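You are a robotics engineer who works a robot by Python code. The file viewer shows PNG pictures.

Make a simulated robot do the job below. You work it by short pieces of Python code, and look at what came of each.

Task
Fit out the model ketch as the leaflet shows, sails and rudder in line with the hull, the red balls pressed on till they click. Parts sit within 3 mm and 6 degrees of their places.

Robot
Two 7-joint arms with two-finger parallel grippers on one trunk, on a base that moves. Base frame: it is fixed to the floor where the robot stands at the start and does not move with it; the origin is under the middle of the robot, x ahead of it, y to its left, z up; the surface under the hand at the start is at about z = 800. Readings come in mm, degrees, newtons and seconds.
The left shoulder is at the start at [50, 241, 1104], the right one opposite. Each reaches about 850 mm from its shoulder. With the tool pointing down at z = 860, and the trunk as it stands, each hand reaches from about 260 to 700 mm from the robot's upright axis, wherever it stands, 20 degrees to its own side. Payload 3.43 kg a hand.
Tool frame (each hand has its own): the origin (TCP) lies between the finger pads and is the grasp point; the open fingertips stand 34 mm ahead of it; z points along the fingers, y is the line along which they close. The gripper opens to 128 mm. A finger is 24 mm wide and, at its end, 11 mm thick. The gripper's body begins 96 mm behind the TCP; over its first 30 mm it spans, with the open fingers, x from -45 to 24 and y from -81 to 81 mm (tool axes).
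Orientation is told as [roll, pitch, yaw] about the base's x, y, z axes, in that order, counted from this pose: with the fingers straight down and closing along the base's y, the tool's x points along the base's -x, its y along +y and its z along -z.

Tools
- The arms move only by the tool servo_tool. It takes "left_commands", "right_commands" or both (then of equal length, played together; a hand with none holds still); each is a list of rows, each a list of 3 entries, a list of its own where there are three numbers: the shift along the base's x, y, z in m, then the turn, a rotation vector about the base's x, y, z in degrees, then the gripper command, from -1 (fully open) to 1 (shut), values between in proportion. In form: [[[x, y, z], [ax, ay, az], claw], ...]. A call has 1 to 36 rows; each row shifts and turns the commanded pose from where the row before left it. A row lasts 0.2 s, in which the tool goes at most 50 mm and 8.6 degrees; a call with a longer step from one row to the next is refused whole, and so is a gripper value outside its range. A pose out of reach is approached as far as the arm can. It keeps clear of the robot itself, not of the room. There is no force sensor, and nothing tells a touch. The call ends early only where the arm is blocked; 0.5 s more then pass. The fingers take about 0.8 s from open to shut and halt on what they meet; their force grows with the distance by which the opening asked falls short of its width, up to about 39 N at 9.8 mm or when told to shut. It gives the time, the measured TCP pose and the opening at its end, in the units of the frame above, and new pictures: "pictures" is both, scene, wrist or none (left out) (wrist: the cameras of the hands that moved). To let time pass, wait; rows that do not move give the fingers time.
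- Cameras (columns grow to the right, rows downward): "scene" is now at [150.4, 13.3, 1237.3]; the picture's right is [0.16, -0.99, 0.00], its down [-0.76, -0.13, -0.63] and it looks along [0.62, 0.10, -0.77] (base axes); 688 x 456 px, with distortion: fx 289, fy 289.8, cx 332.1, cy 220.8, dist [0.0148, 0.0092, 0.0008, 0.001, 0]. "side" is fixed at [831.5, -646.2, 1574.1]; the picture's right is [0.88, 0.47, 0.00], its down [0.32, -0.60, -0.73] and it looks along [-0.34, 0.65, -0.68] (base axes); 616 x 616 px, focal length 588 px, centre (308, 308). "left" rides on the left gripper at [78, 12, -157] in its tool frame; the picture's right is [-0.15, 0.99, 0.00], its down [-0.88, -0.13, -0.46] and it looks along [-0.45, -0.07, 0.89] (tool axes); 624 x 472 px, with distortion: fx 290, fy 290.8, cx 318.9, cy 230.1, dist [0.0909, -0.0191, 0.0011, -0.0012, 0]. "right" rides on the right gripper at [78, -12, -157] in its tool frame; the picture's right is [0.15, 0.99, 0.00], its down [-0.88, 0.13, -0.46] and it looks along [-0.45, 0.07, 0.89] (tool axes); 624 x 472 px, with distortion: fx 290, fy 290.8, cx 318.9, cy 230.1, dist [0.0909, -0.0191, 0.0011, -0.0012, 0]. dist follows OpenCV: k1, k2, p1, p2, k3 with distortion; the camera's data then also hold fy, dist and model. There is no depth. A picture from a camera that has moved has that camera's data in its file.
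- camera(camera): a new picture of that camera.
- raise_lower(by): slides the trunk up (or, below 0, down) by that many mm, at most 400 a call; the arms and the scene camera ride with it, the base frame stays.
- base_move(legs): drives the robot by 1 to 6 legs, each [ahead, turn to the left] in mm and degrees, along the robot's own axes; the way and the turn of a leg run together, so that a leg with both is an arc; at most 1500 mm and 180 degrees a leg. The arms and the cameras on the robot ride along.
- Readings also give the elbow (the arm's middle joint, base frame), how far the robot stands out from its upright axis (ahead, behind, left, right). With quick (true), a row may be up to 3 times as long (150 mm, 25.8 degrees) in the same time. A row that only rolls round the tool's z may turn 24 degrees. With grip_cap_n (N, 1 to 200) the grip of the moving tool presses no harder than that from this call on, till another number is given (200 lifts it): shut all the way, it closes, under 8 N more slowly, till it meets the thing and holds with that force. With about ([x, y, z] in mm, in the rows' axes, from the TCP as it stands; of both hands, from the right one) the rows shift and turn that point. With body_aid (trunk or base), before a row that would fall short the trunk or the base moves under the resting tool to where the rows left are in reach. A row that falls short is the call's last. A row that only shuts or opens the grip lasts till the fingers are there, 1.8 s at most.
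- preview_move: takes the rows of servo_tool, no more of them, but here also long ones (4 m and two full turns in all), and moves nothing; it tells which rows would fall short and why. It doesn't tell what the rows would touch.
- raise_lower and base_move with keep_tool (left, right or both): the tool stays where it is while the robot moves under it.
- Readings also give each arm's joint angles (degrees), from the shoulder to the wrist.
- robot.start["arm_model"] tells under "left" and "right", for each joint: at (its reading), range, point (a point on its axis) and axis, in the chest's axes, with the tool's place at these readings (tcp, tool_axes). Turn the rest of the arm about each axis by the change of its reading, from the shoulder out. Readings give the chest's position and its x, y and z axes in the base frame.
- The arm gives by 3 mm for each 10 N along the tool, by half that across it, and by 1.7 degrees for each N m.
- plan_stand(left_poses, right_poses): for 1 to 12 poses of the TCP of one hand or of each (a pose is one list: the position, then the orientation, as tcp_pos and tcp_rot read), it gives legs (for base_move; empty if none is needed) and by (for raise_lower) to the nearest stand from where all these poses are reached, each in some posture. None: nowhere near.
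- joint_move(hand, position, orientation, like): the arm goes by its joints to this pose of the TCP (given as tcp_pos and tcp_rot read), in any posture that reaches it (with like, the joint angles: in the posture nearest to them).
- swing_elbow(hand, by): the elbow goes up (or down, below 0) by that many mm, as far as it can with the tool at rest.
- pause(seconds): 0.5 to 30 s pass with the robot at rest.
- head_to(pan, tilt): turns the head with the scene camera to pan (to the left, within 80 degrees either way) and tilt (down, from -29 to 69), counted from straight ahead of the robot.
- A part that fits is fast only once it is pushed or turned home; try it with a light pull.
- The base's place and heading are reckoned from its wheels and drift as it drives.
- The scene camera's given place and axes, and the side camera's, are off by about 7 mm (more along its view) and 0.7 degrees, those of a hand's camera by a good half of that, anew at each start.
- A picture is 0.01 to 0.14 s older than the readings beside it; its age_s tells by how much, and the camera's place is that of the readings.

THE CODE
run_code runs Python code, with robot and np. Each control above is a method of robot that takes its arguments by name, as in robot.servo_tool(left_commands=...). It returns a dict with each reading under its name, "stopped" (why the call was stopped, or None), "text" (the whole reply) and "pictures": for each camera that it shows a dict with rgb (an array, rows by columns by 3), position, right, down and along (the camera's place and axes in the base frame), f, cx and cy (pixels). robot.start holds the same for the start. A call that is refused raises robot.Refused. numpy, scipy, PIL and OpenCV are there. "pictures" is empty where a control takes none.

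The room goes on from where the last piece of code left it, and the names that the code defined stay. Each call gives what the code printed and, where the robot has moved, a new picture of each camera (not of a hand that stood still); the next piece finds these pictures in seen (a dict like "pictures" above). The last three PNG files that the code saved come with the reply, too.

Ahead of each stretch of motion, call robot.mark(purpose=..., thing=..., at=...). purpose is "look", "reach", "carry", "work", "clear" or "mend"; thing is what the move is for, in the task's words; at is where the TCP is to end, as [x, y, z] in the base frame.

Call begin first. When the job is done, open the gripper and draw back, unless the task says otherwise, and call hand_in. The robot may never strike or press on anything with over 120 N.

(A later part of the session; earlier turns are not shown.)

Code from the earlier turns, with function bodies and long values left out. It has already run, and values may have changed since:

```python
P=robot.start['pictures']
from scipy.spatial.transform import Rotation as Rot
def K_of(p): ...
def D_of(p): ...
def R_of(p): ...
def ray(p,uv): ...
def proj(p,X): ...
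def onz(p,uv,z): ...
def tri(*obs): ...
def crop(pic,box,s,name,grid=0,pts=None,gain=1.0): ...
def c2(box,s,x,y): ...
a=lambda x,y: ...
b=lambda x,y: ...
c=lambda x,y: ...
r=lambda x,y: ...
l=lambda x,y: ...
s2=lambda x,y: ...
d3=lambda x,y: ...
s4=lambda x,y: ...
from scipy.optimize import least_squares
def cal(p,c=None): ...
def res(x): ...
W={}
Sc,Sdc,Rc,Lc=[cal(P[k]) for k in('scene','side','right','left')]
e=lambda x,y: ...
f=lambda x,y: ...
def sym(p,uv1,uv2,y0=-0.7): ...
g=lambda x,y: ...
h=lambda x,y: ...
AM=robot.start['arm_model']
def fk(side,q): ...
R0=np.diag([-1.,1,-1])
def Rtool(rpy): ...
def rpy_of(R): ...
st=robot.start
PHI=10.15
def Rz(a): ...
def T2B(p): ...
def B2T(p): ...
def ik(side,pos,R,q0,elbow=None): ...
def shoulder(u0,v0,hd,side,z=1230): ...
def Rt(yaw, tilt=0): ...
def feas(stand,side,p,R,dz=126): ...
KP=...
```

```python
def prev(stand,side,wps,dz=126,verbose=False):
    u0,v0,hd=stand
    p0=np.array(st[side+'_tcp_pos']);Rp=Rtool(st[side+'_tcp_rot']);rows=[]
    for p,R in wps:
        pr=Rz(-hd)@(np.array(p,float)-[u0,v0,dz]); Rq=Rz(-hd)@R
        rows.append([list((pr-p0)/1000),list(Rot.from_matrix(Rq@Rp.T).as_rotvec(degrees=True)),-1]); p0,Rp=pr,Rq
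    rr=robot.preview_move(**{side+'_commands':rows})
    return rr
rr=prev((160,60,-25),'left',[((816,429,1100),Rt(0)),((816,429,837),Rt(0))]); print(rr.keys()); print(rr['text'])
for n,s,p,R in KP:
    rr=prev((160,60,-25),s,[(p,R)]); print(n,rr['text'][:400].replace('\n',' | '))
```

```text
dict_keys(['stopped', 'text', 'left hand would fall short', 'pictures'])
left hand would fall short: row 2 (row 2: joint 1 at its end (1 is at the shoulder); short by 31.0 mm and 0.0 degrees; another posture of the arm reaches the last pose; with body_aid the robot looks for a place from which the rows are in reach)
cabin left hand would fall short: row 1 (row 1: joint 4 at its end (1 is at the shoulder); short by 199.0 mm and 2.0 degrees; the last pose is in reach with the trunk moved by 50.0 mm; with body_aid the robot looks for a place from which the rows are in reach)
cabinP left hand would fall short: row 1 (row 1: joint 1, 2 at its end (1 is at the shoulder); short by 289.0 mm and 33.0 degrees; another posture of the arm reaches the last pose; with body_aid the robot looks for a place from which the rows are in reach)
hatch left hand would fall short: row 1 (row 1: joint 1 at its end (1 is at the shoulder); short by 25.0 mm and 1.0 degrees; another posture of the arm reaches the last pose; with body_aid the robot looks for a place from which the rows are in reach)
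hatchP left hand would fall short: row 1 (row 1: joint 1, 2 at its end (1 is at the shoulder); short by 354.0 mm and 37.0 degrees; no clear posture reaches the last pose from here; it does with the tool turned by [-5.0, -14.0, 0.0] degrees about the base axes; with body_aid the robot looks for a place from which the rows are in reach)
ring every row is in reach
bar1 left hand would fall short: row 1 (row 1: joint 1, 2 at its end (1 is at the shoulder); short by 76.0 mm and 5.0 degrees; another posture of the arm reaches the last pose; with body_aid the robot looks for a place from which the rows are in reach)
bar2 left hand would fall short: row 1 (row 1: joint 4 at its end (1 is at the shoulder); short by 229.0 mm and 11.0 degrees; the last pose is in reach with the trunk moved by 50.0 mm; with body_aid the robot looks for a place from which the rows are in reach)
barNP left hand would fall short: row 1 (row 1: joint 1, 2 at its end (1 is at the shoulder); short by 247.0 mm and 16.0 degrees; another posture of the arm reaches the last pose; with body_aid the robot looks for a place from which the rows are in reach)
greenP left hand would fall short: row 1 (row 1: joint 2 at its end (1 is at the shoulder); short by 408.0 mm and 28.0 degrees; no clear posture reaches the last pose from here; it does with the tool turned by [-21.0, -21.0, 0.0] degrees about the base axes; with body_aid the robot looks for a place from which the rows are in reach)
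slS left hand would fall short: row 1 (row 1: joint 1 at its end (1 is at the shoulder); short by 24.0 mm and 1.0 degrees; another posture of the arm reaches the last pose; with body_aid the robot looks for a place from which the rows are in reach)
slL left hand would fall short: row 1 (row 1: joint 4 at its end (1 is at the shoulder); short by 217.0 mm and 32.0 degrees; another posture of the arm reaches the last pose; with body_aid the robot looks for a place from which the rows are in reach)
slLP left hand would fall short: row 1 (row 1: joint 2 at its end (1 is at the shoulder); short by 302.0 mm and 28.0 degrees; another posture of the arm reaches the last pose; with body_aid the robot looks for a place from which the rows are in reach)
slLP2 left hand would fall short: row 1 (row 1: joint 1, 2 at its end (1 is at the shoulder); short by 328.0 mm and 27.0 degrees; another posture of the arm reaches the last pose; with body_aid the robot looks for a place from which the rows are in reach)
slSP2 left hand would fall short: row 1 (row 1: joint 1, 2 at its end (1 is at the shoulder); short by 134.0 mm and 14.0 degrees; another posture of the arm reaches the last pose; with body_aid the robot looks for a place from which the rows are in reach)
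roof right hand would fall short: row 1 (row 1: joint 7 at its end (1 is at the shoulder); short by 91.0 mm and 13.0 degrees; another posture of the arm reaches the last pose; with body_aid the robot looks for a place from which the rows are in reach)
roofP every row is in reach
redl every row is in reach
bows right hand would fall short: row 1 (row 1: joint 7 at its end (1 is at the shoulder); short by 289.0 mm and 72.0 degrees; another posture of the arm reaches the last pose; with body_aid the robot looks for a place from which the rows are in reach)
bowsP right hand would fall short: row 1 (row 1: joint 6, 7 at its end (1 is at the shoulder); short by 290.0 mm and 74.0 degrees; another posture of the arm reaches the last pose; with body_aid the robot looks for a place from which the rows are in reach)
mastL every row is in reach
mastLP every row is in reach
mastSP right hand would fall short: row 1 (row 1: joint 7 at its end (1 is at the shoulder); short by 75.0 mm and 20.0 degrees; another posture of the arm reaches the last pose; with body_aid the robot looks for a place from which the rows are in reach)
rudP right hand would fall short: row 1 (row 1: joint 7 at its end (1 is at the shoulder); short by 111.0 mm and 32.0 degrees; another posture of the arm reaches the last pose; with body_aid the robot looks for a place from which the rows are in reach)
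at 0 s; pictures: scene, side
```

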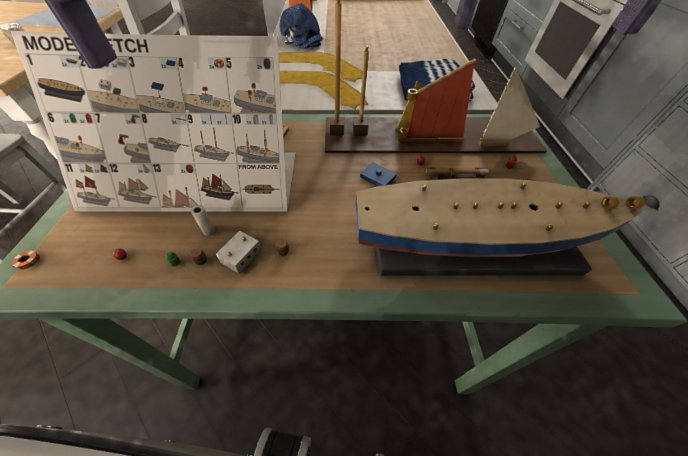

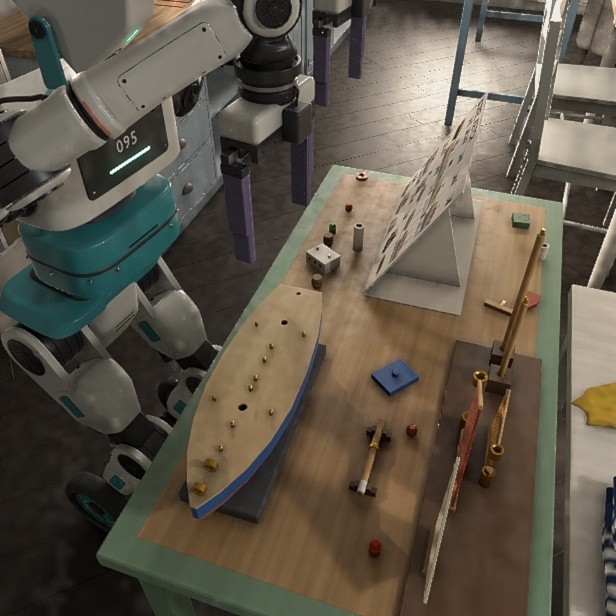

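```python
def axes0(side):
    m=AM[side]; R=np.eye(3); out=[]
    for i in range(7):
        ax=np.array(m['axis'][i]); ax/=np.linalg.norm(ax); out.append(R@ax)
        R=R@Rot.from_rotvec(ax*np.radians(0-m['at'][i])).as_matrix()
    return np.round(out)
AX={s:axes0(s) for s in('left','right')}
print(AX)
def rotm(ax,q):
    return Rot.from_rotvec(np.outer(np.atleast_1d(q),ax)).as_matrix()
LIM=np.array(AM['left']['range'])
E0=np.array([20,0,-310.]); W0=np.array([-20,0,-300.])
def SH(side): return np.array([50,241.2 if side=='left' else -241.2,0])
def fk2(side,q):
    A=AX[side]; Rs=[rotm(A[i],np.radians(q[i]))[0] for i in range(7)]
    Ru=Rs[0]@Rs[1]@Rs[2]; Rf=Ru@Rs[3]; Rw=Rf@Rs[4]@Rs[5]@Rs[6]@R0
    e=SH(side)+Ru@E0; w=e+Rf@W0; return w+Rw@[0,0,236.],Rw,e,w
for s in AX: print(fk2(s,AM[s]['at'])[0],AM[s]['tcp'])
def ikall(side,pos,R,psi=np.arange(-180,180,4.)):
    A=AX[side]; w=pos-R@[0,0,236.]; d=w-SH(side); L=np.linalg.norm(d)
    q4s=np.radians(np.arange(8,146,0.05)); Ls=np.linalg.norm(E0+rotm(A[3],q4s)@W0,axis=1) if side not in _LS else _LS[side]; _LS[side]=Ls
    if L>Ls.max() or L<Ls.min(): return np.zeros((0,7)),np.zeros((0,3)),w,np.zeros(0)
    q4=np.interp(-L,-Ls,q4s); R4=rotm(A[3],q4)[0]; w0=E0+R4@W0
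    def frame(a,b):
        a=a/np.linalg.norm(a); b=b-a*(a@b); b/=np.linalg.norm(b); return np.c_[a,b,np.cross(a,b)]
    Rb=frame(d,np.array([0,0,1.]))@frame(w0,E0).T
    Ru=rotm(d/L,np.radians(psi))@Rb
    e=SH(side)+Ru@E0
    ang=Rot.from_matrix(Ru).as_euler('YXZ',degrees=True)
    Rw=np.transpose(Ru@R4,(0,2,1))@R@R0.T
    an2=Rot.from_matrix(Rw).as_euler('ZYZ',degrees=True)
    Q=[];E=[];PS=[]
    wr=lambda a:(a+180)%360-180
    for b1 in(0,1):
        a=ang if b1==0 else np.c_[ang[:,0]+180,180-ang[:,1],ang[:,2]+180]
        q123=wr(a*[A[0][1],A[1][0],A[2][2]])
        for b2 in(0,1):
            c=an2 if b2==0 else np.c_[an2[:,0]+180,-an2[:,1],an2[:,2]+180]
            q567=wr(c*[A[4][2],A[5][1],A[6][2]])
            Q.append(np.c_[q123,np.full(len(psi),np.degrees(q4)),q567]);E.append(e);PS.append(psi)
    Q=np.vstack(Q);E=np.vstack(E);PS=np.concatenate(PS)
    ok=np.all((Q>=LIM[:,0])&(Q<=LIM[:,1]),axis=1)
    return Q[ok],E[ok],w,PS[ok]
_LS={}
for s in AX:
    p,R,e,w=fk2(s,AM[s]['at']); Q,E,w,PS=ikall(s,p,R); print(s,len(Q)); print(np.c_[Q,PS][::3]); 
    if len(Q): print(max(np.linalg.norm(fk2(s,q)[0]-p) for q in Q))
print(_LS['left'][[0,-41]])
```

```text
{'left': array([[ 0., -1.,  0.],
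       [ 1.,  0.,  0.],
       [-0., -0.,  1.],
       [ 0., -1.,  0.],
       [-0.,  0.,  1.],
       [-0., -1., -0.],
       [-0.,  0.,  1.]]), 'right': array([[ 0., -1.,  0.],
       [-1.,  0., -0.],
       [ 0.,  0., -1.],
       [ 0., -1., -0.],
       [ 0.,  0., -1.],
       [ 0., -1., -0.],
       [ 0.,  0., -1.]])}
[377.3 324.1  60.9] [377.3, 324.0, 60.9]
[ 501.  -120.5   67.7] [501.0, -120.5, 67.7]
left 38
[[ 150.9   53.6 -116.3   92.8  125.8 -112.9   38.4  -84. ]
 [ 162.1   48.7 -133.4   92.8  132.  -106.1   32.5  -72. ]
 [ 168.6  -17.3  144.8   92.8 -159.3  -87.7  -34.4   28. ]
 [ 150.9   53.6 -116.3   92.8  -54.2  112.9 -141.6  -84. ]
 [ 162.1   48.7 -133.4   92.8  -48.   106.1 -147.5  -72. ]
 [ 168.6  -17.3  144.8   92.8   20.7   87.7  145.6   28. ]
 [ -29.1  126.4   63.7   92.8  125.8 -112.9   38.4  -84. ]
 [ -17.9  131.3   46.6   92.8  132.  -106.1   32.5  -72. ]
 [ -10.1  137.9   32.6   92.8  138.7  -99.9   26.1  -60. ]
 [  -5.2  145.6   21.1   92.8  146.   -94.5   19.   -48. ]
 [ -21.2  129.5   51.9   92.8  -50.1  108.3 -145.5  -76. ]
 [ -12.4  135.6   37.    92.8  -43.6  101.9 -151.7  -64. ]
 [  -6.6  142.9   24.7   92.8  -36.5   96.2 -158.6  -52. ]]
1.0262061418578574e-05
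right 30
[[ 147.1    2.9 -145.7   56.3  160.   -96.4   26.3   24. ]
 [ 143.5    7.2 -134.8   56.3  150.1  -98.8   31.5   36. ]
 [ 139.2   10.7 -123.5   56.3  140.4 -102.1   36.3   48. ]
 [ 134.1   13.2 -111.8   56.3  130.9 -106.1   40.5   60. ]
 [ 128.6   14.8  -99.8   56.3  121.5 -110.7   44.1   72. ]
 [ 147.1    2.9 -145.7   56.3  -20.    96.4 -153.7   24. ]
 [ 143.5    7.2 -134.8   56.3  -29.9   98.8 -148.5   36. ]
 [ 139.2   10.7 -123.5   56.3  -39.6  102.1 -143.7   48. ]
 [ 134.1   13.2 -111.8   56.3  -49.1  106.1 -139.5   60. ]
 [ 128.6   14.8  -99.8   56.3  -58.5  110.7 -135.9   72. ]]
5.826450433232822e-13
[611.3 227. ]
at 0 s; pictures: none, as the robot has not moved
```

```python
import time
def sdbox(p,lo,hi,r=0):
    lo=np.array(lo,float)+r;hi=np.array(hi,float)-r
    d=np.maximum(lo-p,p-hi); return np.linalg.norm(np.maximum(d,0),axis=-1)+np.minimum(d.max(-1),0)-r
def sdseg(p,a,b):
    a=np.array(a,float);b=np.array(b,float);t=np.clip((p-a)@(b-a)/((b-a)@(b-a)),0,1); return np.linalg.norm(p-a-t[...,None]*(b-a),axis=-1)
def sd_self(p): return np.minimum(sdbox(p,(-160,-160,-260),(147,160,70),45),sdbox(p,(-60,-105,50),(185,105,300),50))
_n=np.array([150,0,260.]);_n/=np.linalg.norm(_n); _Rl=np.array([_n,[0,1,0],np.cross(_n,[0,1,0])])
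def sd_leaf(p): return sdbox((p-[536,0,804])@_Rl.T,(0,79,-2),(300,498,2))
OBS={'leaf':sd_leaf,'table':lambda p:sdbox(p,(325,-532,700),(912,559,800)),'hull':lambda p:sdbox(p,(382,-480,800),(524,-50,905)),
 'mastL':lambda p:sdseg(p,(808,-22,800),(808,-22,1083))-6,'mastS':lambda p:sdseg(p,(807,-83,800),(807,-83,1006))-5,
 'main':lambda p:sdbox(p,(758,-298,800),(772,-176,996)),'jib':lambda p:sdbox(p,(742,-488,800),(754,-360,986))}
def sd_room(p): return np.min([f(p) for f in OBS.values()],axis=0)
HANDS=np.array([[0,y,-120,27] for y in(-58,-20,20,58)]+[[-25,0,-125,22],[78,0,-160,24],[0,0,-170,42],[0,0,-205,42],[0,0,-236,48]],float)
def score(stand,side,p,R,dz=126,psi=np.arange(-180,180,8.),full=False,wb=None):
    u0,v0,hd=stand; C=np.array([u0,v0,1103.5+dz]); Rb=Rz(hd)
    pr=Rb.T@(np.array(p,float)-C); Rr_=Rb.T@R
    hp=pr+HANDS[:,:3]@Rr_.T
    hs=min((sd_self(hp)-HANDS[:,3]).min()-5,(sd_room(hp@Rb.T+C)-HANDS[:,3]).min())
    if hs<0 and not full: return -99
    Q,E,w,PS=ikall(side,pr,Rr_,psi)
    m=(Q[:,1]<85)&(Q[:,0]>0)
    if wb: m&=(Q[:,5]*wb>0)
    Q,E=Q[m],E[m]
    if not len(Q): return (-99,None,None) if full else -99
    jm=np.minimum(Q-LIM[:,0],LIM[:,1]-Q); jm[:,3]=np.minimum(Q[:,3]-16,144-Q[:,3]); jm=jm.min(1)*3
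    t=np.linspace(0,1,7)[None,:,None]
    fo=E[:,None]+(w-E)[:,None]*t; up=SH(side)+(E-SH(side))[:,None]*(0.4+0.6*t)
    cs=np.minimum(sd_self(fo).min(1)-48,sd_self(up).min(1)-50)
    cr=np.minimum(sd_room(fo@Rb.T+C).min(1)-48,sd_room(up@Rb.T+C).min(1)-58)
    sc=np.minimum(np.minimum(jm,cs),np.minimum(cr,hs)); i=sc.argmax()
    return (sc[i],Q[i],dict(jm=jm[i],cs=cs[i],cr=cr[i],hs=hs,elb=Rb@E[i]+C)) if full else sc[i]
def tipP(tip,R): return np.array(tip,float)-R[:,2]*34
def best_round(stand,side,tip,tilt,dz,yaws=range(-120,121,30)):
    return max((score(stand,side,tipP(tip,Rt(y,tilt)),Rt(y,tilt),dz),y) for y in yaws)
t0=time.time()
for stand in [(160,60,-10),(160,60,-25),(160,60,-40),(150,20,-15),(150,20,-30),(150,20,-45),(60,-20,-30),(60,-20,-15)]:
    print(stand)
    for tilt in(0,25):
        print('  ',tilt,{n:round(best_round(stand,'left',tip,tilt,126)[0]) for n,tip in dict(cab=(432,150,808),hat=(816,429,806),slS=(867,310,815),rud=(800,130,803),ring=(425,517,803),b1=(441,77,806),b2=(424,219,806),gr=(420,263,806),roof=(639,-114,803),cabP=(452,-216,912),hatP=(453,-280,910),grP=(410,-322,910)).items()})
print(time.time()-t0)
```

```text
(160, 60, -10)
   0 {'cab': 29, 'hat': 18, 'slS': -99, 'rud': 14, 'ring': 63, 'b1': 61, 'b2': 9, 'gr': 2, 'roof': 15, 'cabP': -99, 'hatP': -99, 'grP': -99}
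   25 {'cab': 58, 'hat': 7, 'slS': 10, 'rud': 3, 'ring': 80, 'b1': 52, 'b2': 67, 'gr': 55, 'roof': 23, 'cabP': 31, 'hatP': 7, 'grP': -99}
(160, 60, -25)
   0 {'cab': -99, 'hat': 40, 'slS': 50, 'rud': 34, 'ring': 62, 'b1': 28, 'b2': -99, 'gr': -99, 'roof': 60, 'cabP': 25, 'hatP': -2, 'grP': -99}
   25 {'cab': 58, 'hat': 26, 'slS': 34, 'rud': 30, 'ring': 116, 'b1': 29, 'b2': 36, 'gr': 25, 'roof': 23, 'cabP': 64, 'hatP': 43, 'grP': 23}
(160, 60, -40)
   0 {'cab': -99, 'hat': 55, 'slS': 70, 'rud': 41, 'ring': 79, 'b1': -99, 'b2': -99, 'gr': -99, 'roof': 61, 'cabP': 61, 'hatP': 41, 'grP': 18}
   25 {'cab': 30, 'hat': 47, 'slS': 50, 'rud': 46, 'ring': 109, 'b1': 20, 'b2': 10, 'gr': 23, 'roof': 34, 'cabP': 94, 'hatP': 79, 'grP': 61}
(150, 20, -15)
   0 {'cab': 12, 'hat': 15, 'slS': -99, 'rud': 22, 'ring': 85, 'b1': 38, 'b2': -99, 'gr': -99, 'roof': 49, 'cabP': 17, 'hatP': -99, 'grP': -99}
   25 {'cab': 58, 'hat': 11, 'slS': 15, 'rud': 4, 'ring': 98, 'b1': 48, 'b2': 51, 'gr': 40, 'roof': 23, 'cabP': 56, 'hatP': 34, 'grP': 14}
(150, 20, -30)
   0 {'cab': -99, 'hat': 39, 'slS': 51, 'rud': 30, 'ring': 91, 'b1': 6, 'b2': -99, 'gr': -99, 'roof': 66, 'cabP': 52, 'hatP': 30, 'grP': 8}
   25 {'cab': 41, 'hat': 29, 'slS': 38, 'rud': 29, 'ring': 116, 'b1': 20, 'b2': 27, 'gr': 39, 'roof': 34, 'cabP': 87, 'hatP': 69, 'grP': 51}
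(150, 20, -45)
   0 {'cab': -99, 'hat': 51, 'slS': 71, 'rud': 41, 'ring': 115, 'b1': -99, 'b2': -99, 'gr': -99, 'roof': 63, 'cabP': 84, 'hatP': 68, 'grP': 48}
   25 {'cab': 11, 'hat': 44, 'slS': 53, 'rud': 46, 'ring': 65, 'b1': 20, 'b2': 28, 'gr': 45, 'roof': 34, 'cabP': 62, 'hatP': 98, 'grP': 84}
(60, -20, -30)
   0 {'cab': 5, 'hat': -99, 'slS': -99, 'rud': 9, 'ring': 102, 'b1': 33, 'b2': 19, 'gr': 25, 'roof': 75, 'cabP': 74, 'hatP': 53, 'grP': 34}
   25 {'cab': 58, 'hat': -14, 'slS': 0, 'rud': 8, 'ring': 116, 'b1': 52, 'b2': 66, 'gr': 71, 'roof': 34, 'cabP': 105, 'hatP': 89, 'grP': 72}
(60, -20, -15)
   0 {'cab': 50, 'hat': -99, 'slS': -99, 'rud': -99, 'ring': 92, 'b1': 68, 'b2': 44, 'gr': 20, 'roof': 45, 'cabP': 37, 'hatP': 9, 'grP': -99}
   25 {'cab': 61, 'hat': -99, 'slS': -99, 'rud': -35, 'ring': 80, 'b1': 62, 'b2': 67, 'gr': 71, 'roof': 30, 'cabP': 75, 'hatP': 54, 'grP': 37}
3.836479425430298
at 0 s; pictures: none, as the robot has not moved
```

```python
def sc(stand,side,tip,R,dz=126,skip=()):
    sv={k:OBS.pop(k) for k in skip}
    try: return round(score(stand,side,tipP(tip,R),R,dz))
    finally: OBS.update(sv)
Y=list(range(-150,121,30))
for stand in [(150,20,-30),(165,25,-27),(175,20,-24)]:
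    print(stand,Y)
    for t in(15,25): print(' cab',t,[(y,sc(stand,'left',(432,150,808),Rt(y,t))) for y in(-121,-31,59,149)],[(y,sc(stand,'left',(452,-216,912),Rt(y,t))) for y in(-180,-90,0)])
    for n,s,tip,t in [('hat','left',(816,429,806),0),('hat','left',(816,429,806),15),('hatP','left',(453,-280,910),0),('hatP','left',(453,-280,910),15),('b1','left',(441,77,806),20),('b2','left',(424,219,806),20),('bNP','left',(412,-162,910),20),('gr','left',(420,263,806),25),('grP','left',(410,-322,910),25),
        ('slL','left',(488,224,820),40),('slLP','left',(453,-321,1180),40),('slLP2','left',(453,-321,925),40),('slS','left',(867,310,810),35),('slSP','left',(452,-141,915),35),
        ('red','right',(675,-419,806),25),('redP','right',(496,-321,910),25),('mastL','left',(808,-22,1010),20),('mastLP','left',(453,-321,1130),20),('mastS','left',(807,-83,950),20),('bowP','right',(453,-520,910),0),('rudP','right',(452,-60,910),0)]:
        print(' ',n,t,[sc(stand,s,tip,Rt(y,t)) for y in Y])
for hd in(-5,5,15):
    stand=(165,25,hd); print(stand)
    for n,s,tip,t in [('bow','right',(650,-320,810),0),('main','right',(765,-205,900),0),('mainP','right',(453,-300,1260),0),('mainP2','right',(453,-300,1060),0),('miz','right',(812,-260,860),0),('mizP','right',(452,-120,1150),0),('jib','right',(747,-390,900),0),('ball1','left',(432,361,803),20),('ball1P','left',(452,-141,1075),20),('ball2','right',(687,-217,803),0),('ball2P','right',(453,-321,1150),0)]:
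        print(' ',n,t,[sc(stand,s,tip,Rt(y,t),skip=('mastL','mastS')) for y in Y])
```

```text
(150, 20, -30) [-150, -120, -90, -60, -30, 0, 30, 60, 90, 120]
 cab 15 [(-121, -99), (-31, -99), (59, -99), (149, 18)] [(-180, 60), (-90, 72), (0, 39)]
 cab 25 [(-121, 17), (-31, -99), (59, -99), (149, 25)] [(-180, 62), (-90, 74), (0, 28)]
  hat 0 [39, 39, 39, 39, 39, 39, 39, 39, 39, 39]
  hat 15 [-99, -99, 14, 18, 9, 6, 12, 28, 38, 38]
  hatP 0 [30, 30, 30, 30, 30, 30, 30, 30, 30, 30]
  hatP 15 [49, 55, 54, 45, 32, 19, 8, 0, -2, 5]
  b1 20 [30, 12, -99, -99, -99, -99, -99, 17, 33, 33]
  b2 20 [22, 14, 1, -99, -99, -99, -99, -99, -99, 8]
  bNP 20 [86, 63, 44, 21, 2, 21, 28, 27, 33, 44]
  gr 25 [32, 39, 27, 10, -99, -99, -99, -99, -99, 11]
  grP 25 [41, 51, 46, 30, 7, -99, -99, -99, -99, -99]
  slL 40 [-99, -99, 29, 32, 2, -99, -99, 8, 29, -99]
  slLP 40 [49, 71, 70, 45, 18, -99, -99, -99, -99, -99]
  slLP2 40 [54, 74, 71, 46, 13, -99, -99, -99, -99, -99]
  slS 35 [-99, -99, -99, 3, -20, -99, -22, 6, 22, -99]
  slSP 35 [96, 56, 16, 7, -99, 8, 17, 14, 20, 35]
  red 25 [-99, -99, -99, 29, 24, 20, 26, -99, -99, -99]
  redP 25 [55, 59, 68, 86, 70, 69, 94, 118, 108, 89]
  mastL 20 [33, 58, 58, 58, 58, 58, 58, 58, 55, -99]
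  mastLP 20 [32, 44, 44, 33, 16, -5, -99, -99, -99, -99]
  mastS 20 [-99, -99, -99, -99, -99, 22, 52, 65, -99, -99]
  bowP 0 [113, 113, 113, 113, 113, 113, 113, 113, 113, 113]
  rudP 0 [40, 40, 40, 40, 40, 40, 40, 40, 40, 40]
(165, 25, -27) [-150, -120, -90, -60, -30, 0, 30, 60, 90, 120]
 cab 15 [(-121, -99), (-31, -99), (59, -99), (149, 19)] [(-180, 49), (-90, 62), (0, 28)]
 cab 25 [(-121, 11), (-31, -99), (59, -99), (149, 25)] [(-180, 51), (-90, 75), (0, 17)]
  hat 0 [42, 42, 42, 42, 42, 42, 42, 42, 42, 42]
  hat 15 [-99, -99, 22, 23, 11, 8, 13, 29, 40, 43]
  hatP 0 [19, 19, 19, 19, 19, 19, 19, 19, 19, 19]
  hatP 15 [38, 45, 43, 34, 21, 7, -99, -99, -99, -99]
  b1 20 [30, 12, -99, -99, -99, -99, -99, 11, 33, 33]
  b2 20 [18, 9, -99, -99, -99, -99, -99, -99, -99, 8]
  bNP 20 [77, 70, 50, 12, -99, 5, 18, 16, 21, 33]
  gr 25 [32, 32, 21, 4, -99, -99, -99, -99, -99, 11]
  grP 25 [29, 40, 36, 18, -5, -99, -99, -99, -99, -99]
  slL 40 [-99, -99, 29, 26, -99, -99, -99, -99, 29, -99]
  slLP 40 [38, 61, 60, 33, 9, -99, -99, -99, -99, -99]
  slLP2 40 [43, 64, 61, 36, 2, -99, -99, -99, -99, -99]
  slS 35 [-99, -99, -99, 7, -19, -99, -22, 7, 26, -99]
  slSP 35 [94, 60, 21, 1, -99, -99, 9, 5, 9, 25]
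  red 25 [-99, -99, -99, 29, 24, 20, 26, -99, -99, -99]
  redP 25 [65, 69, 78, 77, 53, 53, 78, 118, 118, 98]
  mastL 20 [35, 58, 58, 58, 58, 58, 58, 58, 54, -99]
  mastLP 20 [20, 33, 33, 22, 4, -99, -99, -99, -99, -99]
  mastS 20 [-99, -99, -99, -99, -99, 22, 52, 57, -99, -99]
  bowP 0 [107, 107, 107, 107, 107, 107, 107, 107, 107, 107]
  rudP 0 [49, 49, 49, 49, 40, 49, 49, 49, 49, 49]
(175, 20, -24) [-150, -120, -90, -60, -30, 0, 30, 60, 90, 120]
 cab 15 [(-121, -99), (-31, -99), (59, -99), (149, 20)] [(-180, 43), (-90, 56), (0, 21)]
 cab 25 [(-121, 9), (-31, -99), (59, -99), (149, 25)] [(-180, 45), (-90, 69), (0, 10)]
  hat 0 [43, 43, 43, 43, 43, 43, 43, 43, 43, 43]
  hat 15 [-99, -99, 22, 23, 11, 8, 13, 29, 40, 43]
  hatP 0 [11, 11, 11, 11, 11, 11, 11, 11, 11, 11]
  hatP 15 [31, 38, 36, 27, 14, 0, -99, -99, -99, -99]
  b1 20 [30, 13, -99, -99, -99, -99, -99, 7, 30, 33]
  b2 20 [17, 9, -99, -99, -99, -99, -99, -99, -99, 9]
  bNP 20 [71, 59, 37, 2, -99, -99, 11, 9, 14, 26]
  gr 25 [32, 32, 20, 3, -99, -99, -99, -99, -99, 11]
  grP 25 [22, 33, 29, 12, -99, -99, -99, -99, -99, -99]
  slL 40 [-99, -99, 29, 25, -99, -99, -99, -99, 29, -99]
  slLP 40 [31, 55, 55, 21, 2, -99, -99, -99, -99, -99]
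  slLP2 40 [36, 58, 55, 29, -5, -99, -99, -99, -99, -99]
  slS 35 [-99, -99, -99, 7, -19, -99, -24, 9, 25, -99]
  slSP 35 [91, 61, 22, -99, -99, -99, 2, -2, 2, 17]
  red 25 [-99, -99, -99, 29, 24, 20, 26, 25, -99, -99]
  redP 25 [73, 73, 82, 62, 38, 38, 62, 101, 118, 104]
  mastL 20 [32, 58, 58, 58, 58, 58, 58, 58, 50, -99]
  mastLP 20 [13, 27, 27, 16, -2, -99, -99, -99, -99, -99]
  mastS 20 [-99, -99, -99, -99, -99, 22, 52, 49, -99, -99]
  bowP 0 [101, 101, 101, 101, 101, 101, 101, 101, 101, 101]
  rudP 0 [54, 49, 54, 46, 32, 38, 54, 49, 54, 54]
(165, 25, -5)
  bow 0 [17, 16, 25, 31, 52, 56, 36, 16, 25, 31]
  main 0 [31, 32, 32, 32, 31, 31, 31, 32, 32, 32]
  mainP 0 [7, 7, 7, 7, 7, 7, 7, 7, 7, 7]
  mainP2 0 [39, 39, 39, 39, 39, 39, 39, 39, 39, 39]
  miz 0 [-99, -99, -99, -99, -99, -99, -99, -99, -99, -99]
  mizP 0 [52, 39, 47, 40, 19, 33, 52, 39, 47, 69]
  jib 0 [41, 42, 42, 42, 41, 41, 41, 42, 42, 42]
  ball1 20 [37, 45, 48, 40, 17, -99, -99, 2, 21, 45]
  ball1P 20 [38, 49, 50, 10, -99, -99, -99, -99, -99, -99]
  ball2 0 [-99, -99, -99, -99, 16, 24, 15, -99, -99, -99]
  ball2P 0 [25, 25, 25, 25, 25, 25, 25, 25, 25, 25]
(165, 25, 5)
  bow 0 [17, 16, 25, 31, 52, 56, 36, 16, 25, 31]
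  main 0 [31, 32, 32, 32, 31, 31, 31, 32, 32, 32]
  mainP 0 [-99, -99, -99, -99, -99, -99, -99, -99, -99, -99]
  mainP2 0 [5, 5, 5, 5, 5, 5, 5, 5, 5, 5]
  miz 0 [-99, -99, -99, -99, -99, 17, -99, -99, -99, -99]
  mizP 0 [47, 42, 47, 35, 23, 45, 47, 42, 47, 47]
  jib 0 [41, 42, 42, 42, 41, 41, 41, 42, 42, 42]
  ball1 20 [37, 67, 77, 29, 20, -99, 7, 20, 42, 67]
  ball1P 20 [14, 28, 32, 7, -99, -99, -99, -99, -99, -99]
  ball2 0 [-99, -99, -99, -99, 16, 24, 15, -99, -99, -99]
  ball2P 0 [-99, -99, -99, -99, -99, -99, -99, -99, -99, -99]
(165, 25, 15)
  bow 0 [17, 16, 25, 31, 52, 56, 36, 16, 25, 31]
  main 0 [31, 32, 32, 32, 31, 31, 31, 32, 32, 32]
  mainP 0 [-99, -99, -99, -99, -99, -99, -99, -99, -99, -99]
  mainP2 0 [2, 2, 2, 2, 2, 2, 2, 2, 2, 2]
  miz 0 [-99, -99, -99, -99, -99, 17, -99, -99, -99, -99]
  mizP 0 [27, 27, 27, 27, 27, 27, 27, 27, 27, 27]
  jib 0 [41, 42, 42, 42, 41, 41, 41, 42, 42, 42]
  ball1 20 [37, 67, 83, 71, 45, 27, 26, 40, 65, 67]
  ball1P 20 [-99, 6, 13, 6, -99, -99, -99, -99, -99, -99]
  ball2 0 [-99, -99, -99, -99, 16, 24, 15, -99, -99, -99]
  ball2P 0 [17, 17, 17, 17, 17, 17, 17, 17, 17, 17]
at 0 s; pictures: none, as the robot has not moved
```

```python
for H in [(165,-30,-32),(170,-30,-35),(180,-32,-32)]:
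    print('H',H)
    for n,s,tip,t in [('hat','left',(816,429,806),0),('hatP','left',(453,-280,910),0),('grP','left',(410,-322,910),0),('rud','left',(800,130,803),0),('slL','left',(488,224,820),40),('slS','left',(867,310,810),25),('slSP','left',(452,-141,915),25),('red','right',(675,-419,806),20),('mastL','left',(808,-22,1010),0),('mastLP','left',(453,-321,1130),0),('mastS','left',(807,-83,950),0),('mastSP','left',(452,-141,1060),0),('bow','right',(650,-320,810),0),('rudP','right',(452,-60,910),0)]:
        print(' ',n,t,[sc(H,s,tip,Rt(y,t)) for y in Y])
    for d in(120,160):
        Wk=(H[0]-d*np.cos(np.radians(H[2])),H[1]-d*np.sin(np.radians(H[2])),H[2])
        print('  W',np.round(Wk),{n:best_round(Wk,'left',tip,0,126)[0].__round__() for n,tip in dict(cab=(432,150,808),ring=(425,517,803),b1=(441,77,806),b2=(424,219,806),gr=(420,263,806),roof=(639,-114,803),cabP=(452,-216,912),ringP=(452,-216,945),bNP=(412,-162,910),bFP=(492,-162,910),grP=(410,-322,910)).items()})
for uv in [b(1226,290),b(1314,298),b(1318,344),b(1224,337)]: print(B2T(onz(Sdc,uv,817)))
for uv in [b(1224,370),b(1315,377)]: print(B2T(onz(Sdc,uv,801)))
o,d=ray(Sdc,(62,333)); 
for y in(-150,-180,-210): print('hip corner',o+d*(y-o[1])/d[1])
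```

```text
H (165, -30, -32)
  hat 0 [40, 40, 40, 40, 40, 40, 40, 40, 40, 40]
  hatP 0 [50, 50, 50, 50, 50, 50, 50, 50, 50, 50]
  grP 0 [29, 29, 29, 29, 29, 29, 29, 29, 29, 29]
  rud 0 [37, 37, 37, 37, 37, 37, 37, 37, 37, 37]
  slL 40 [-99, -99, 29, 53, 20, -99, -99, -99, 28, -99]
  slS 25 [-99, -99, -99, 28, 17, 8, 18, 34, 46, -99]
  slSP 25 [62, 25, -99, -99, -99, -99, 41, 45, 53, 67]
  red 20 [-99, -99, -99, 19, 40, 34, 41, -99, -99, -99]
  mastL 0 [50, 50, 50, 50, 50, 50, 50, 50, 50, 50]
  mastLP 0 [31, 31, 31, 31, 31, 31, 31, 31, 31, 31]
  mastS 0 [5, 25, 33, 25, 4, -99, 5, 21, 16, 21]
  mastSP 0 [64, 64, 64, 51, 38, 47, 64, 64, 64, 64]
  bow 0 [17, 16, 25, 26, 26, 26, 26, 16, 25, 26]
  rudP 0 [20, 20, 20, 20, 6, 17, 20, 20, 20, 20]
  W [ 63.  34. -32.] {'cab': 19, 'ring': 100, 'b1': 40, 'b2': 10, 'gr': 12, 'roof': 75, 'cabP': 62, 'ringP': 62, 'bNP': 75, 'bFP': 81, 'grP': 16}
  W [ 29.  55. -32.] {'cab': 39, 'ring': 93, 'b1': 63, 'b2': 13, 'gr': 27, 'roof': 70, 'cabP': 56, 'ringP': 57, 'bNP': 72, 'bFP': 76, 'grP': 2}
H (170, -30, -35)
  hat 0 [46, 46, 46, 46, 46, 46, 46, 46, 46, 46]
  hatP 0 [56, 56, 56, 56, 56, 56, 56, 56, 56, 56]
  grP 0 [35, 35, 35, 35, 35, 35, 35, 35, 35, 35]
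  rud 0 [41, 41, 41, 41, 41, 39, 41, 41, 41, 41]
  slL 40 [-99, -99, 29, 55, 24, -99, -99, -99, 21, -99]
  slS 25 [-99, -99, -99, 34, 19, 10, 20, 38, 48, 24]
  slSP 25 [51, 15, -99, -99, -99, -99, 36, 49, 59, 72]
  red 20 [-99, -99, -99, 19, 40, 34, 41, -99, -99, -99]
  mastL 0 [50, 50, 50, 50, 50, 50, 50, 50, 50, 50]
  mastLP 0 [38, 38, 38, 38, 38, 38, 38, 38, 38, 38]
  mastS 0 [5, 25, 33, 25, 4, -99, 5, 21, 16, 21]
  mastSP 0 [55, 55, 55, 47, 33, 43, 55, 55, 55, 55]
  bow 0 [15, 15, 15, 15, 15, 15, 15, 15, 15, 15]
  rudP 0 [15, 13, 15, 15, -99, 8, 15, 13, 15, 15]
  W [ 72.  39. -35.] {'cab': 10, 'ring': 106, 'b1': 31, 'b2': 3, 'gr': 5, 'roof': 75, 'cabP': 67, 'ringP': 68, 'bNP': 79, 'bFP': 86, 'grP': 23}
  W [ 39.  62. -35.] {'cab': 29, 'ring': 101, 'b1': 53, 'b2': 11, 'gr': 18, 'roof': 75, 'cabP': 62, 'ringP': 62, 'bNP': 76, 'bFP': 81, 'grP': 11}
H (180, -32, -32)
  hat 0 [47, 47, 47, 47, 47, 47, 47, 47, 47, 47]
  hatP 0 [48, 48, 48, 48, 48, 48, 48, 48, 48, 48]
  grP 0 [27, 27, 27, 27, 27, 27, 27, 27, 27, 27]
  rud 0 [40, 40, 40, 40, 40, 39, 40, 40, 40, 40]
  slL 40 [-99, -99, 29, 52, 21, -99, -99, -99, 22, -99]
  slS 25 [-99, -99, -99, 36, 20, 10, 20, 38, 48, 30]
  slSP 25 [54, 18, -99, -99, -99, -99, 28, 42, 51, 67]
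  red 20 [-99, -99, -99, 19, 40, 34, 41, 9, -99, -99]
  mastL 0 [50, 50, 50, 50, 50, 50, 50, 50, 50, 50]
  mastLP 0 [30, 30, 30, 30, 30, 30, 30, 30, 30, 30]
  mastS 0 [5, 25, 33, 25, 4, -99, 5, 21, 16, 21]
  mastSP 0 [50, 50, 50, 39, 28, 36, 50, 50, 50, 50]
  bow 0 [17, 16, 25, 31, 36, 36, 36, 16, 25, 31]
  rudP 0 [21, 9, 17, 12, -99, 3, 21, 9, 17, 21]
  W [ 78.  32. -32.] {'cab': 11, 'ring': 105, 'b1': 33, 'b2': 4, 'gr': 6, 'roof': 75, 'cabP': 61, 'ringP': 62, 'bNP': 74, 'bFP': 81, 'grP': 16}
  W [ 44.  53. -32.] {'cab': 31, 'ring': 95, 'b1': 55, 'b2': 10, 'gr': 19, 'roof': 75, 'cabP': 56, 'ringP': 57, 'bNP': 71, 'bFP': 76, 'grP': 4}
[799.1 441.6 817. ]
[834.3 446.4 817. ]
[837.3 412.4 817. ]
[800.5 406.1 817. ]
[804.  406.8 801. ]
[839.9 412.8 801. ]
hip corner [   8.7 -150.   745.2]
hip corner [  58.1 -180.   795.2]
hip corner [ 107.5 -210.   845.1]
at 0 s; pictures: none, as the robot has not moved
```

```python
LOG=[]; ST=dict(st)
def upd(rr):
    for k,v in rr.items():
        if k not in('pictures','text','stopped'): ST[k]=v
    LOG.append(rr); return rr
def brief(rr):
    print(' | '.join(l for l in rr['text'].split('\n')))
robot.mark(purpose='reach',thing='green hatch',at=[730,565,1200])
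rr=upd(robot.raise_lower(by=124)); brief(rr)
```

```text
time_s: 2.0 | left_tcp_pos: [377.7, 325.1, 1287.4] | left_tcp_rot: [0.0, 0.0, -0.1] | left_finger_gap: 128.0 | left_joint angles: [-12.2, 135.7, 36.6, 92.9, 136.5, -101.7, 28.1] | left_elbow: [116.6, 448.3, 1448.0] | right_tcp_pos: [500.5, -120.0, 1295.3] | right_tcp_rot: [0.0, 0.0, 0.0] | right_finger_gap: 128.1 | right_joint angles: [123.7, 15.2, -89.4, 56.3, -66.6, 115.1, -133.4] | right_elbow: [302.3, -301.9, 1395.6] | trunk travel left (down, up): [-399.0, 2.0] | robot x, y, heading: [-0.1, -6.1, -0.0] | stands out: [549.0, 280.0, 523.0, 366.0] | chest position: [-0.1, 0.1, 1227.1] | chest axes: [[1.0, 0.0, -0.0002], [0.0, 1.0, -0.0001], [0.0002, 0.0001, 1.0]] | head pan, tilt: [9.4, 50.7]
at 2 s; pictures: scene, right, left, side
```

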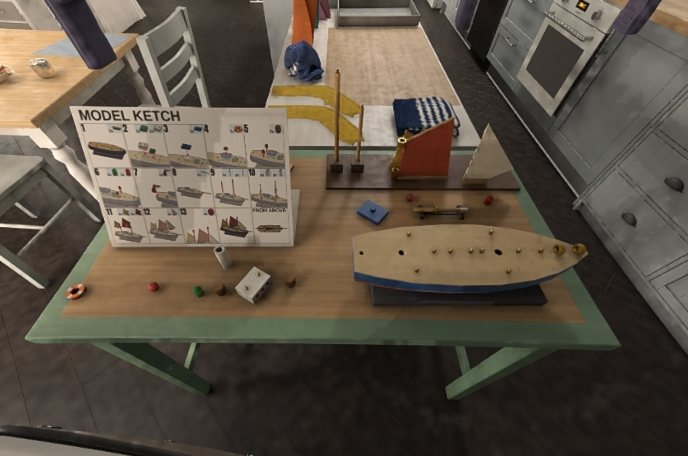

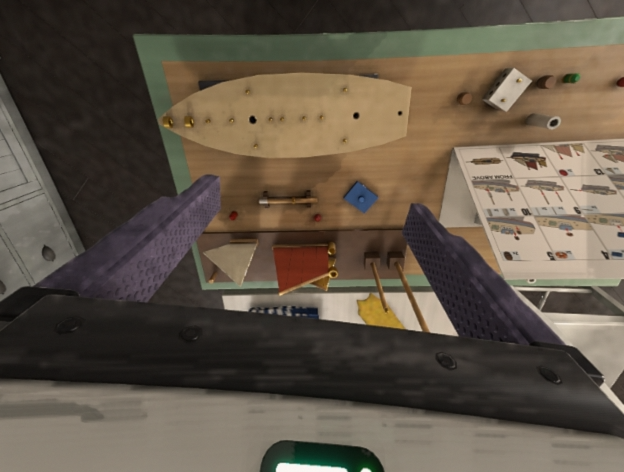

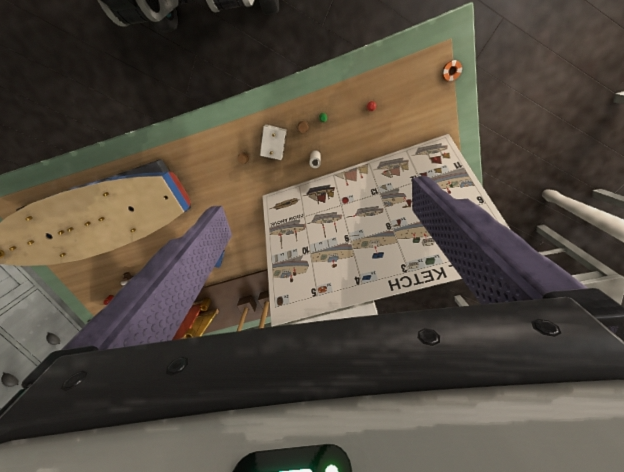

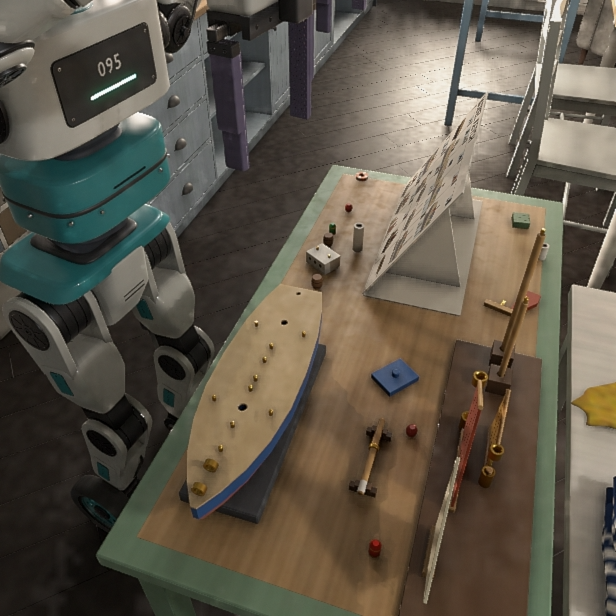

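```python
PICS={}
def keep(name,pics,stand=0):
    for k,v in pics.items():
        v=dict(v); v['cam']=k; v['stand']=stand; v['st']=dict(ST); PICS[name+'_'+k]=v
ST0=dict(st); _s=ST; ST=ST0; keep('s0',P); ST=_s
keep('s1',seen)
for k in('left','right','scene'):
    print(k,np.round(PICS['s0_'+k]['position'],2).tolist(),np.round(seen[k]['position'],2).tolist(),R_of(seen[k]).tolist())
for side in('left','right'):
    T=np.array(ST[side+'_tcp_pos']);R=Rtool(ST[side+'_tcp_rot']);p=seen[side]
    print(side,R.T@(p['position']-T), fk2(side,ST[side+'_joint angles'])[0]+ST['chest position'],T)
rr=robot.camera(camera='left'); print(rr['text'], rr['pictures']['left']['position'])
print(np.abs(rr['pictures']['left']['rgb'].astype(int)-seen['left']['rgb']).mean())
crop(seen['side'],(0,150,240,560),3,'a.png',20,gain=1.6)
crop(seen['scene'],(60,100,310,255),6,'b.png')
crop(seen['right'],(190,170,440,330),6,'c.png',10)
```

```text
left [300.0, 335.5, 1320.7] [300.9, 336.7, 1443.8] [[0.1462, 0.9893, -0.0012], [0.8801, -0.1295, 0.4568], [0.4518, -0.0678, -0.8896]]
right [422.7, -132.2, 1327.0] [423.4, -131.8, 1451.3] [[-0.1472, 0.9891, 0.0006], [0.8807, 0.1307, 0.4552], [0.4502, 0.0675, -0.8904]]
scene [150.4, 13.3, 1237.3] [150.6, 13.4, 1360.9] [[0.1636, -0.9865, 0.0], [-0.7638, -0.1266, -0.6329], [0.6244, 0.1035, -0.7743]]
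left [  76.8   11.5 -156.4] [ 377.1  324.5 1287.4] [ 377.7  325.1 1287.4]
right [  77.1  -11.8 -156. ] [ 501.  -120.8 1295. ] [ 500.5 -120.  1295.3]
taken [ 300.9  336.7 1443.8]
2.8669962335216574
at 2 s; pictures: a.png, b.png, c.png
```

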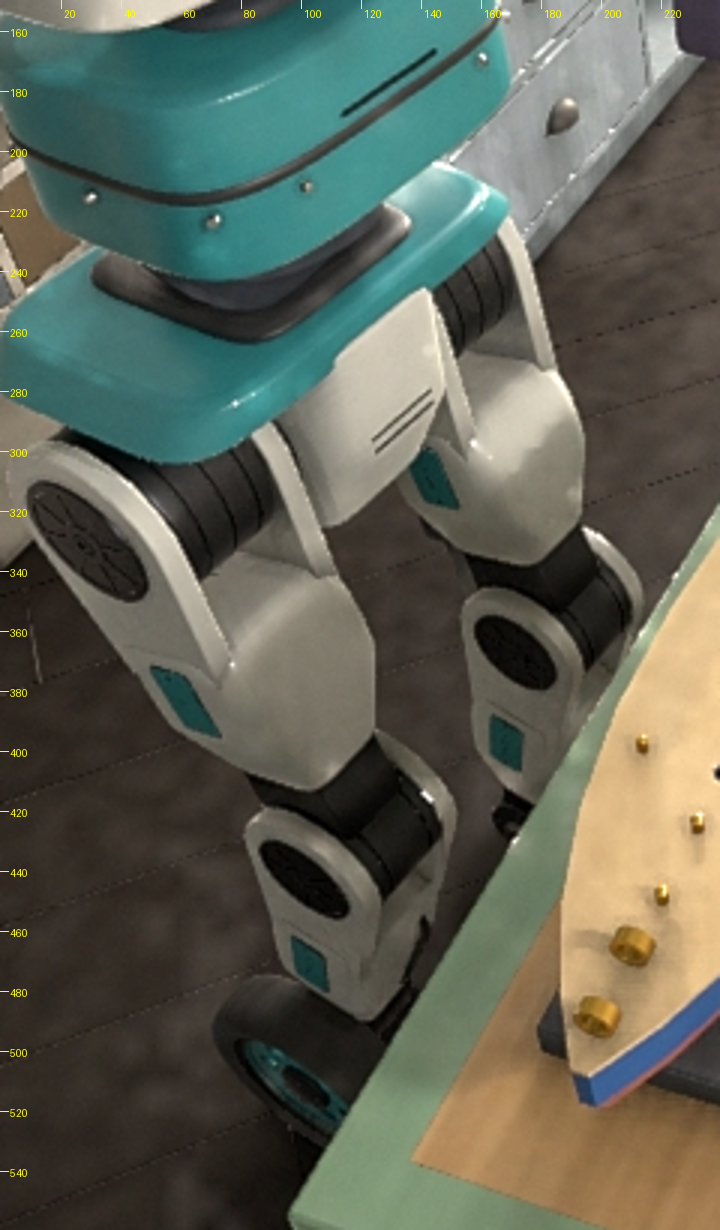

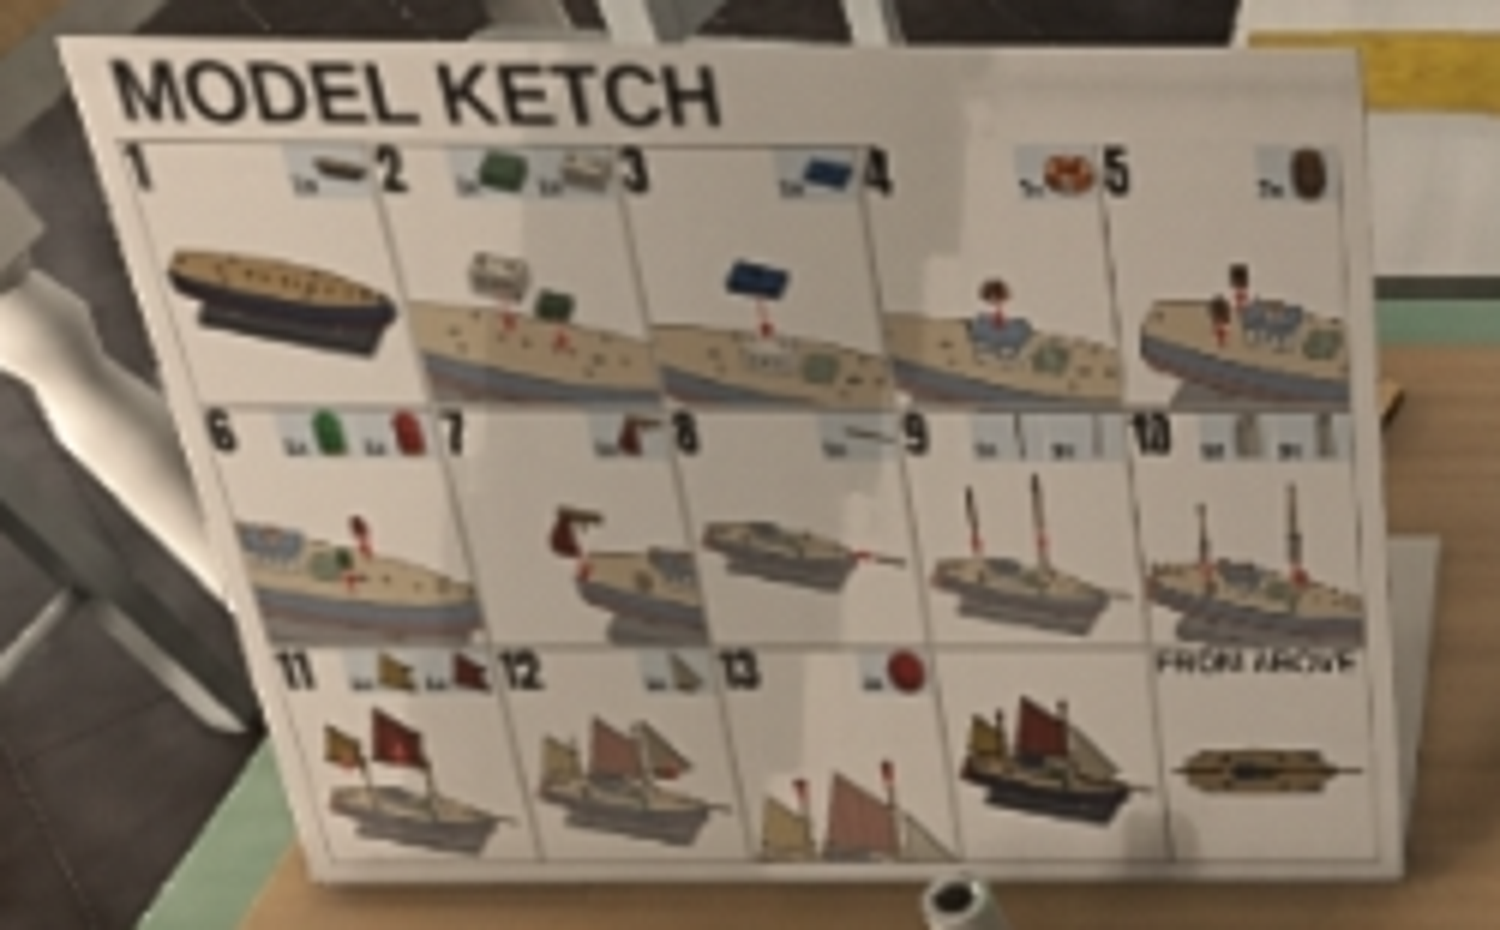

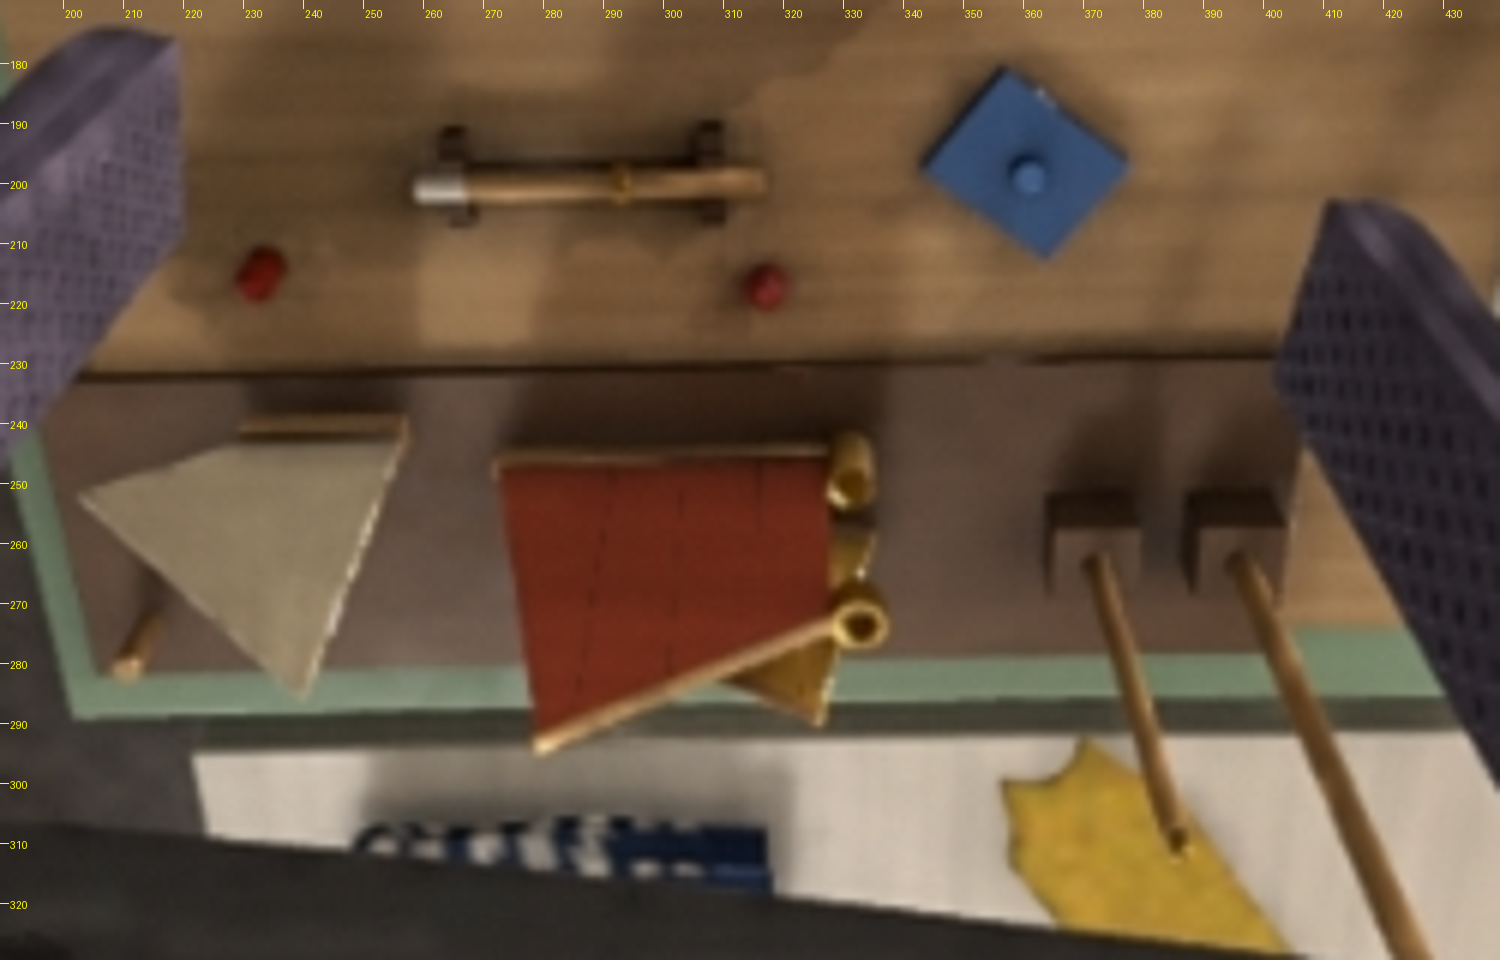

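```python
k=lambda x,y:c2((0,150),3,x,y)
for n,uv,ys in [('R hip',k(86,543),(-190,-210)),('R knee',k(303,877),(-180,-200)),('L knee inner',k(515,652),(70,90,110)),('L thigh sil',k(584,440),(150,180,200)),('L thigh top',k(555,370),(180,200)),('L hipplate',k(507,215),(170,190)),('panel',k(402,420),(0,))]:
    o,d=ray(Sdc,uv); print(n,[o+d*(y-o[1])/d[1] for y in ys])
```

```text
R hip [array([ -30.7, -190. ,  769.4]), array([   6.9, -210. ,  804.6])]
R knee [array([  34.9, -180. ,  427.9]), array([  68.9, -200. ,  476.9])]
L knee inner [array([ 48.9,  70. , 444.6]), array([ 27.2,  90. , 413.1]), array([  5.4, 110. , 381.6])]
L thigh sil [array([ 95.6, 150. , 642.3]), array([ 68.1, 180. , 607.3]), array([ 49.7, 200. , 583.9])]
L thigh top [array([ 50.9, 180. , 675.4]), array([ 32.1, 200. , 653.7])]
L hipplate [array([ 42.1, 170. , 827.9]), array([ 22.8, 190. , 809.6])]
panel [array([ 70.3,   0. , 768.9])]
at 2 s; pictures: none, as the robot has not moved
```

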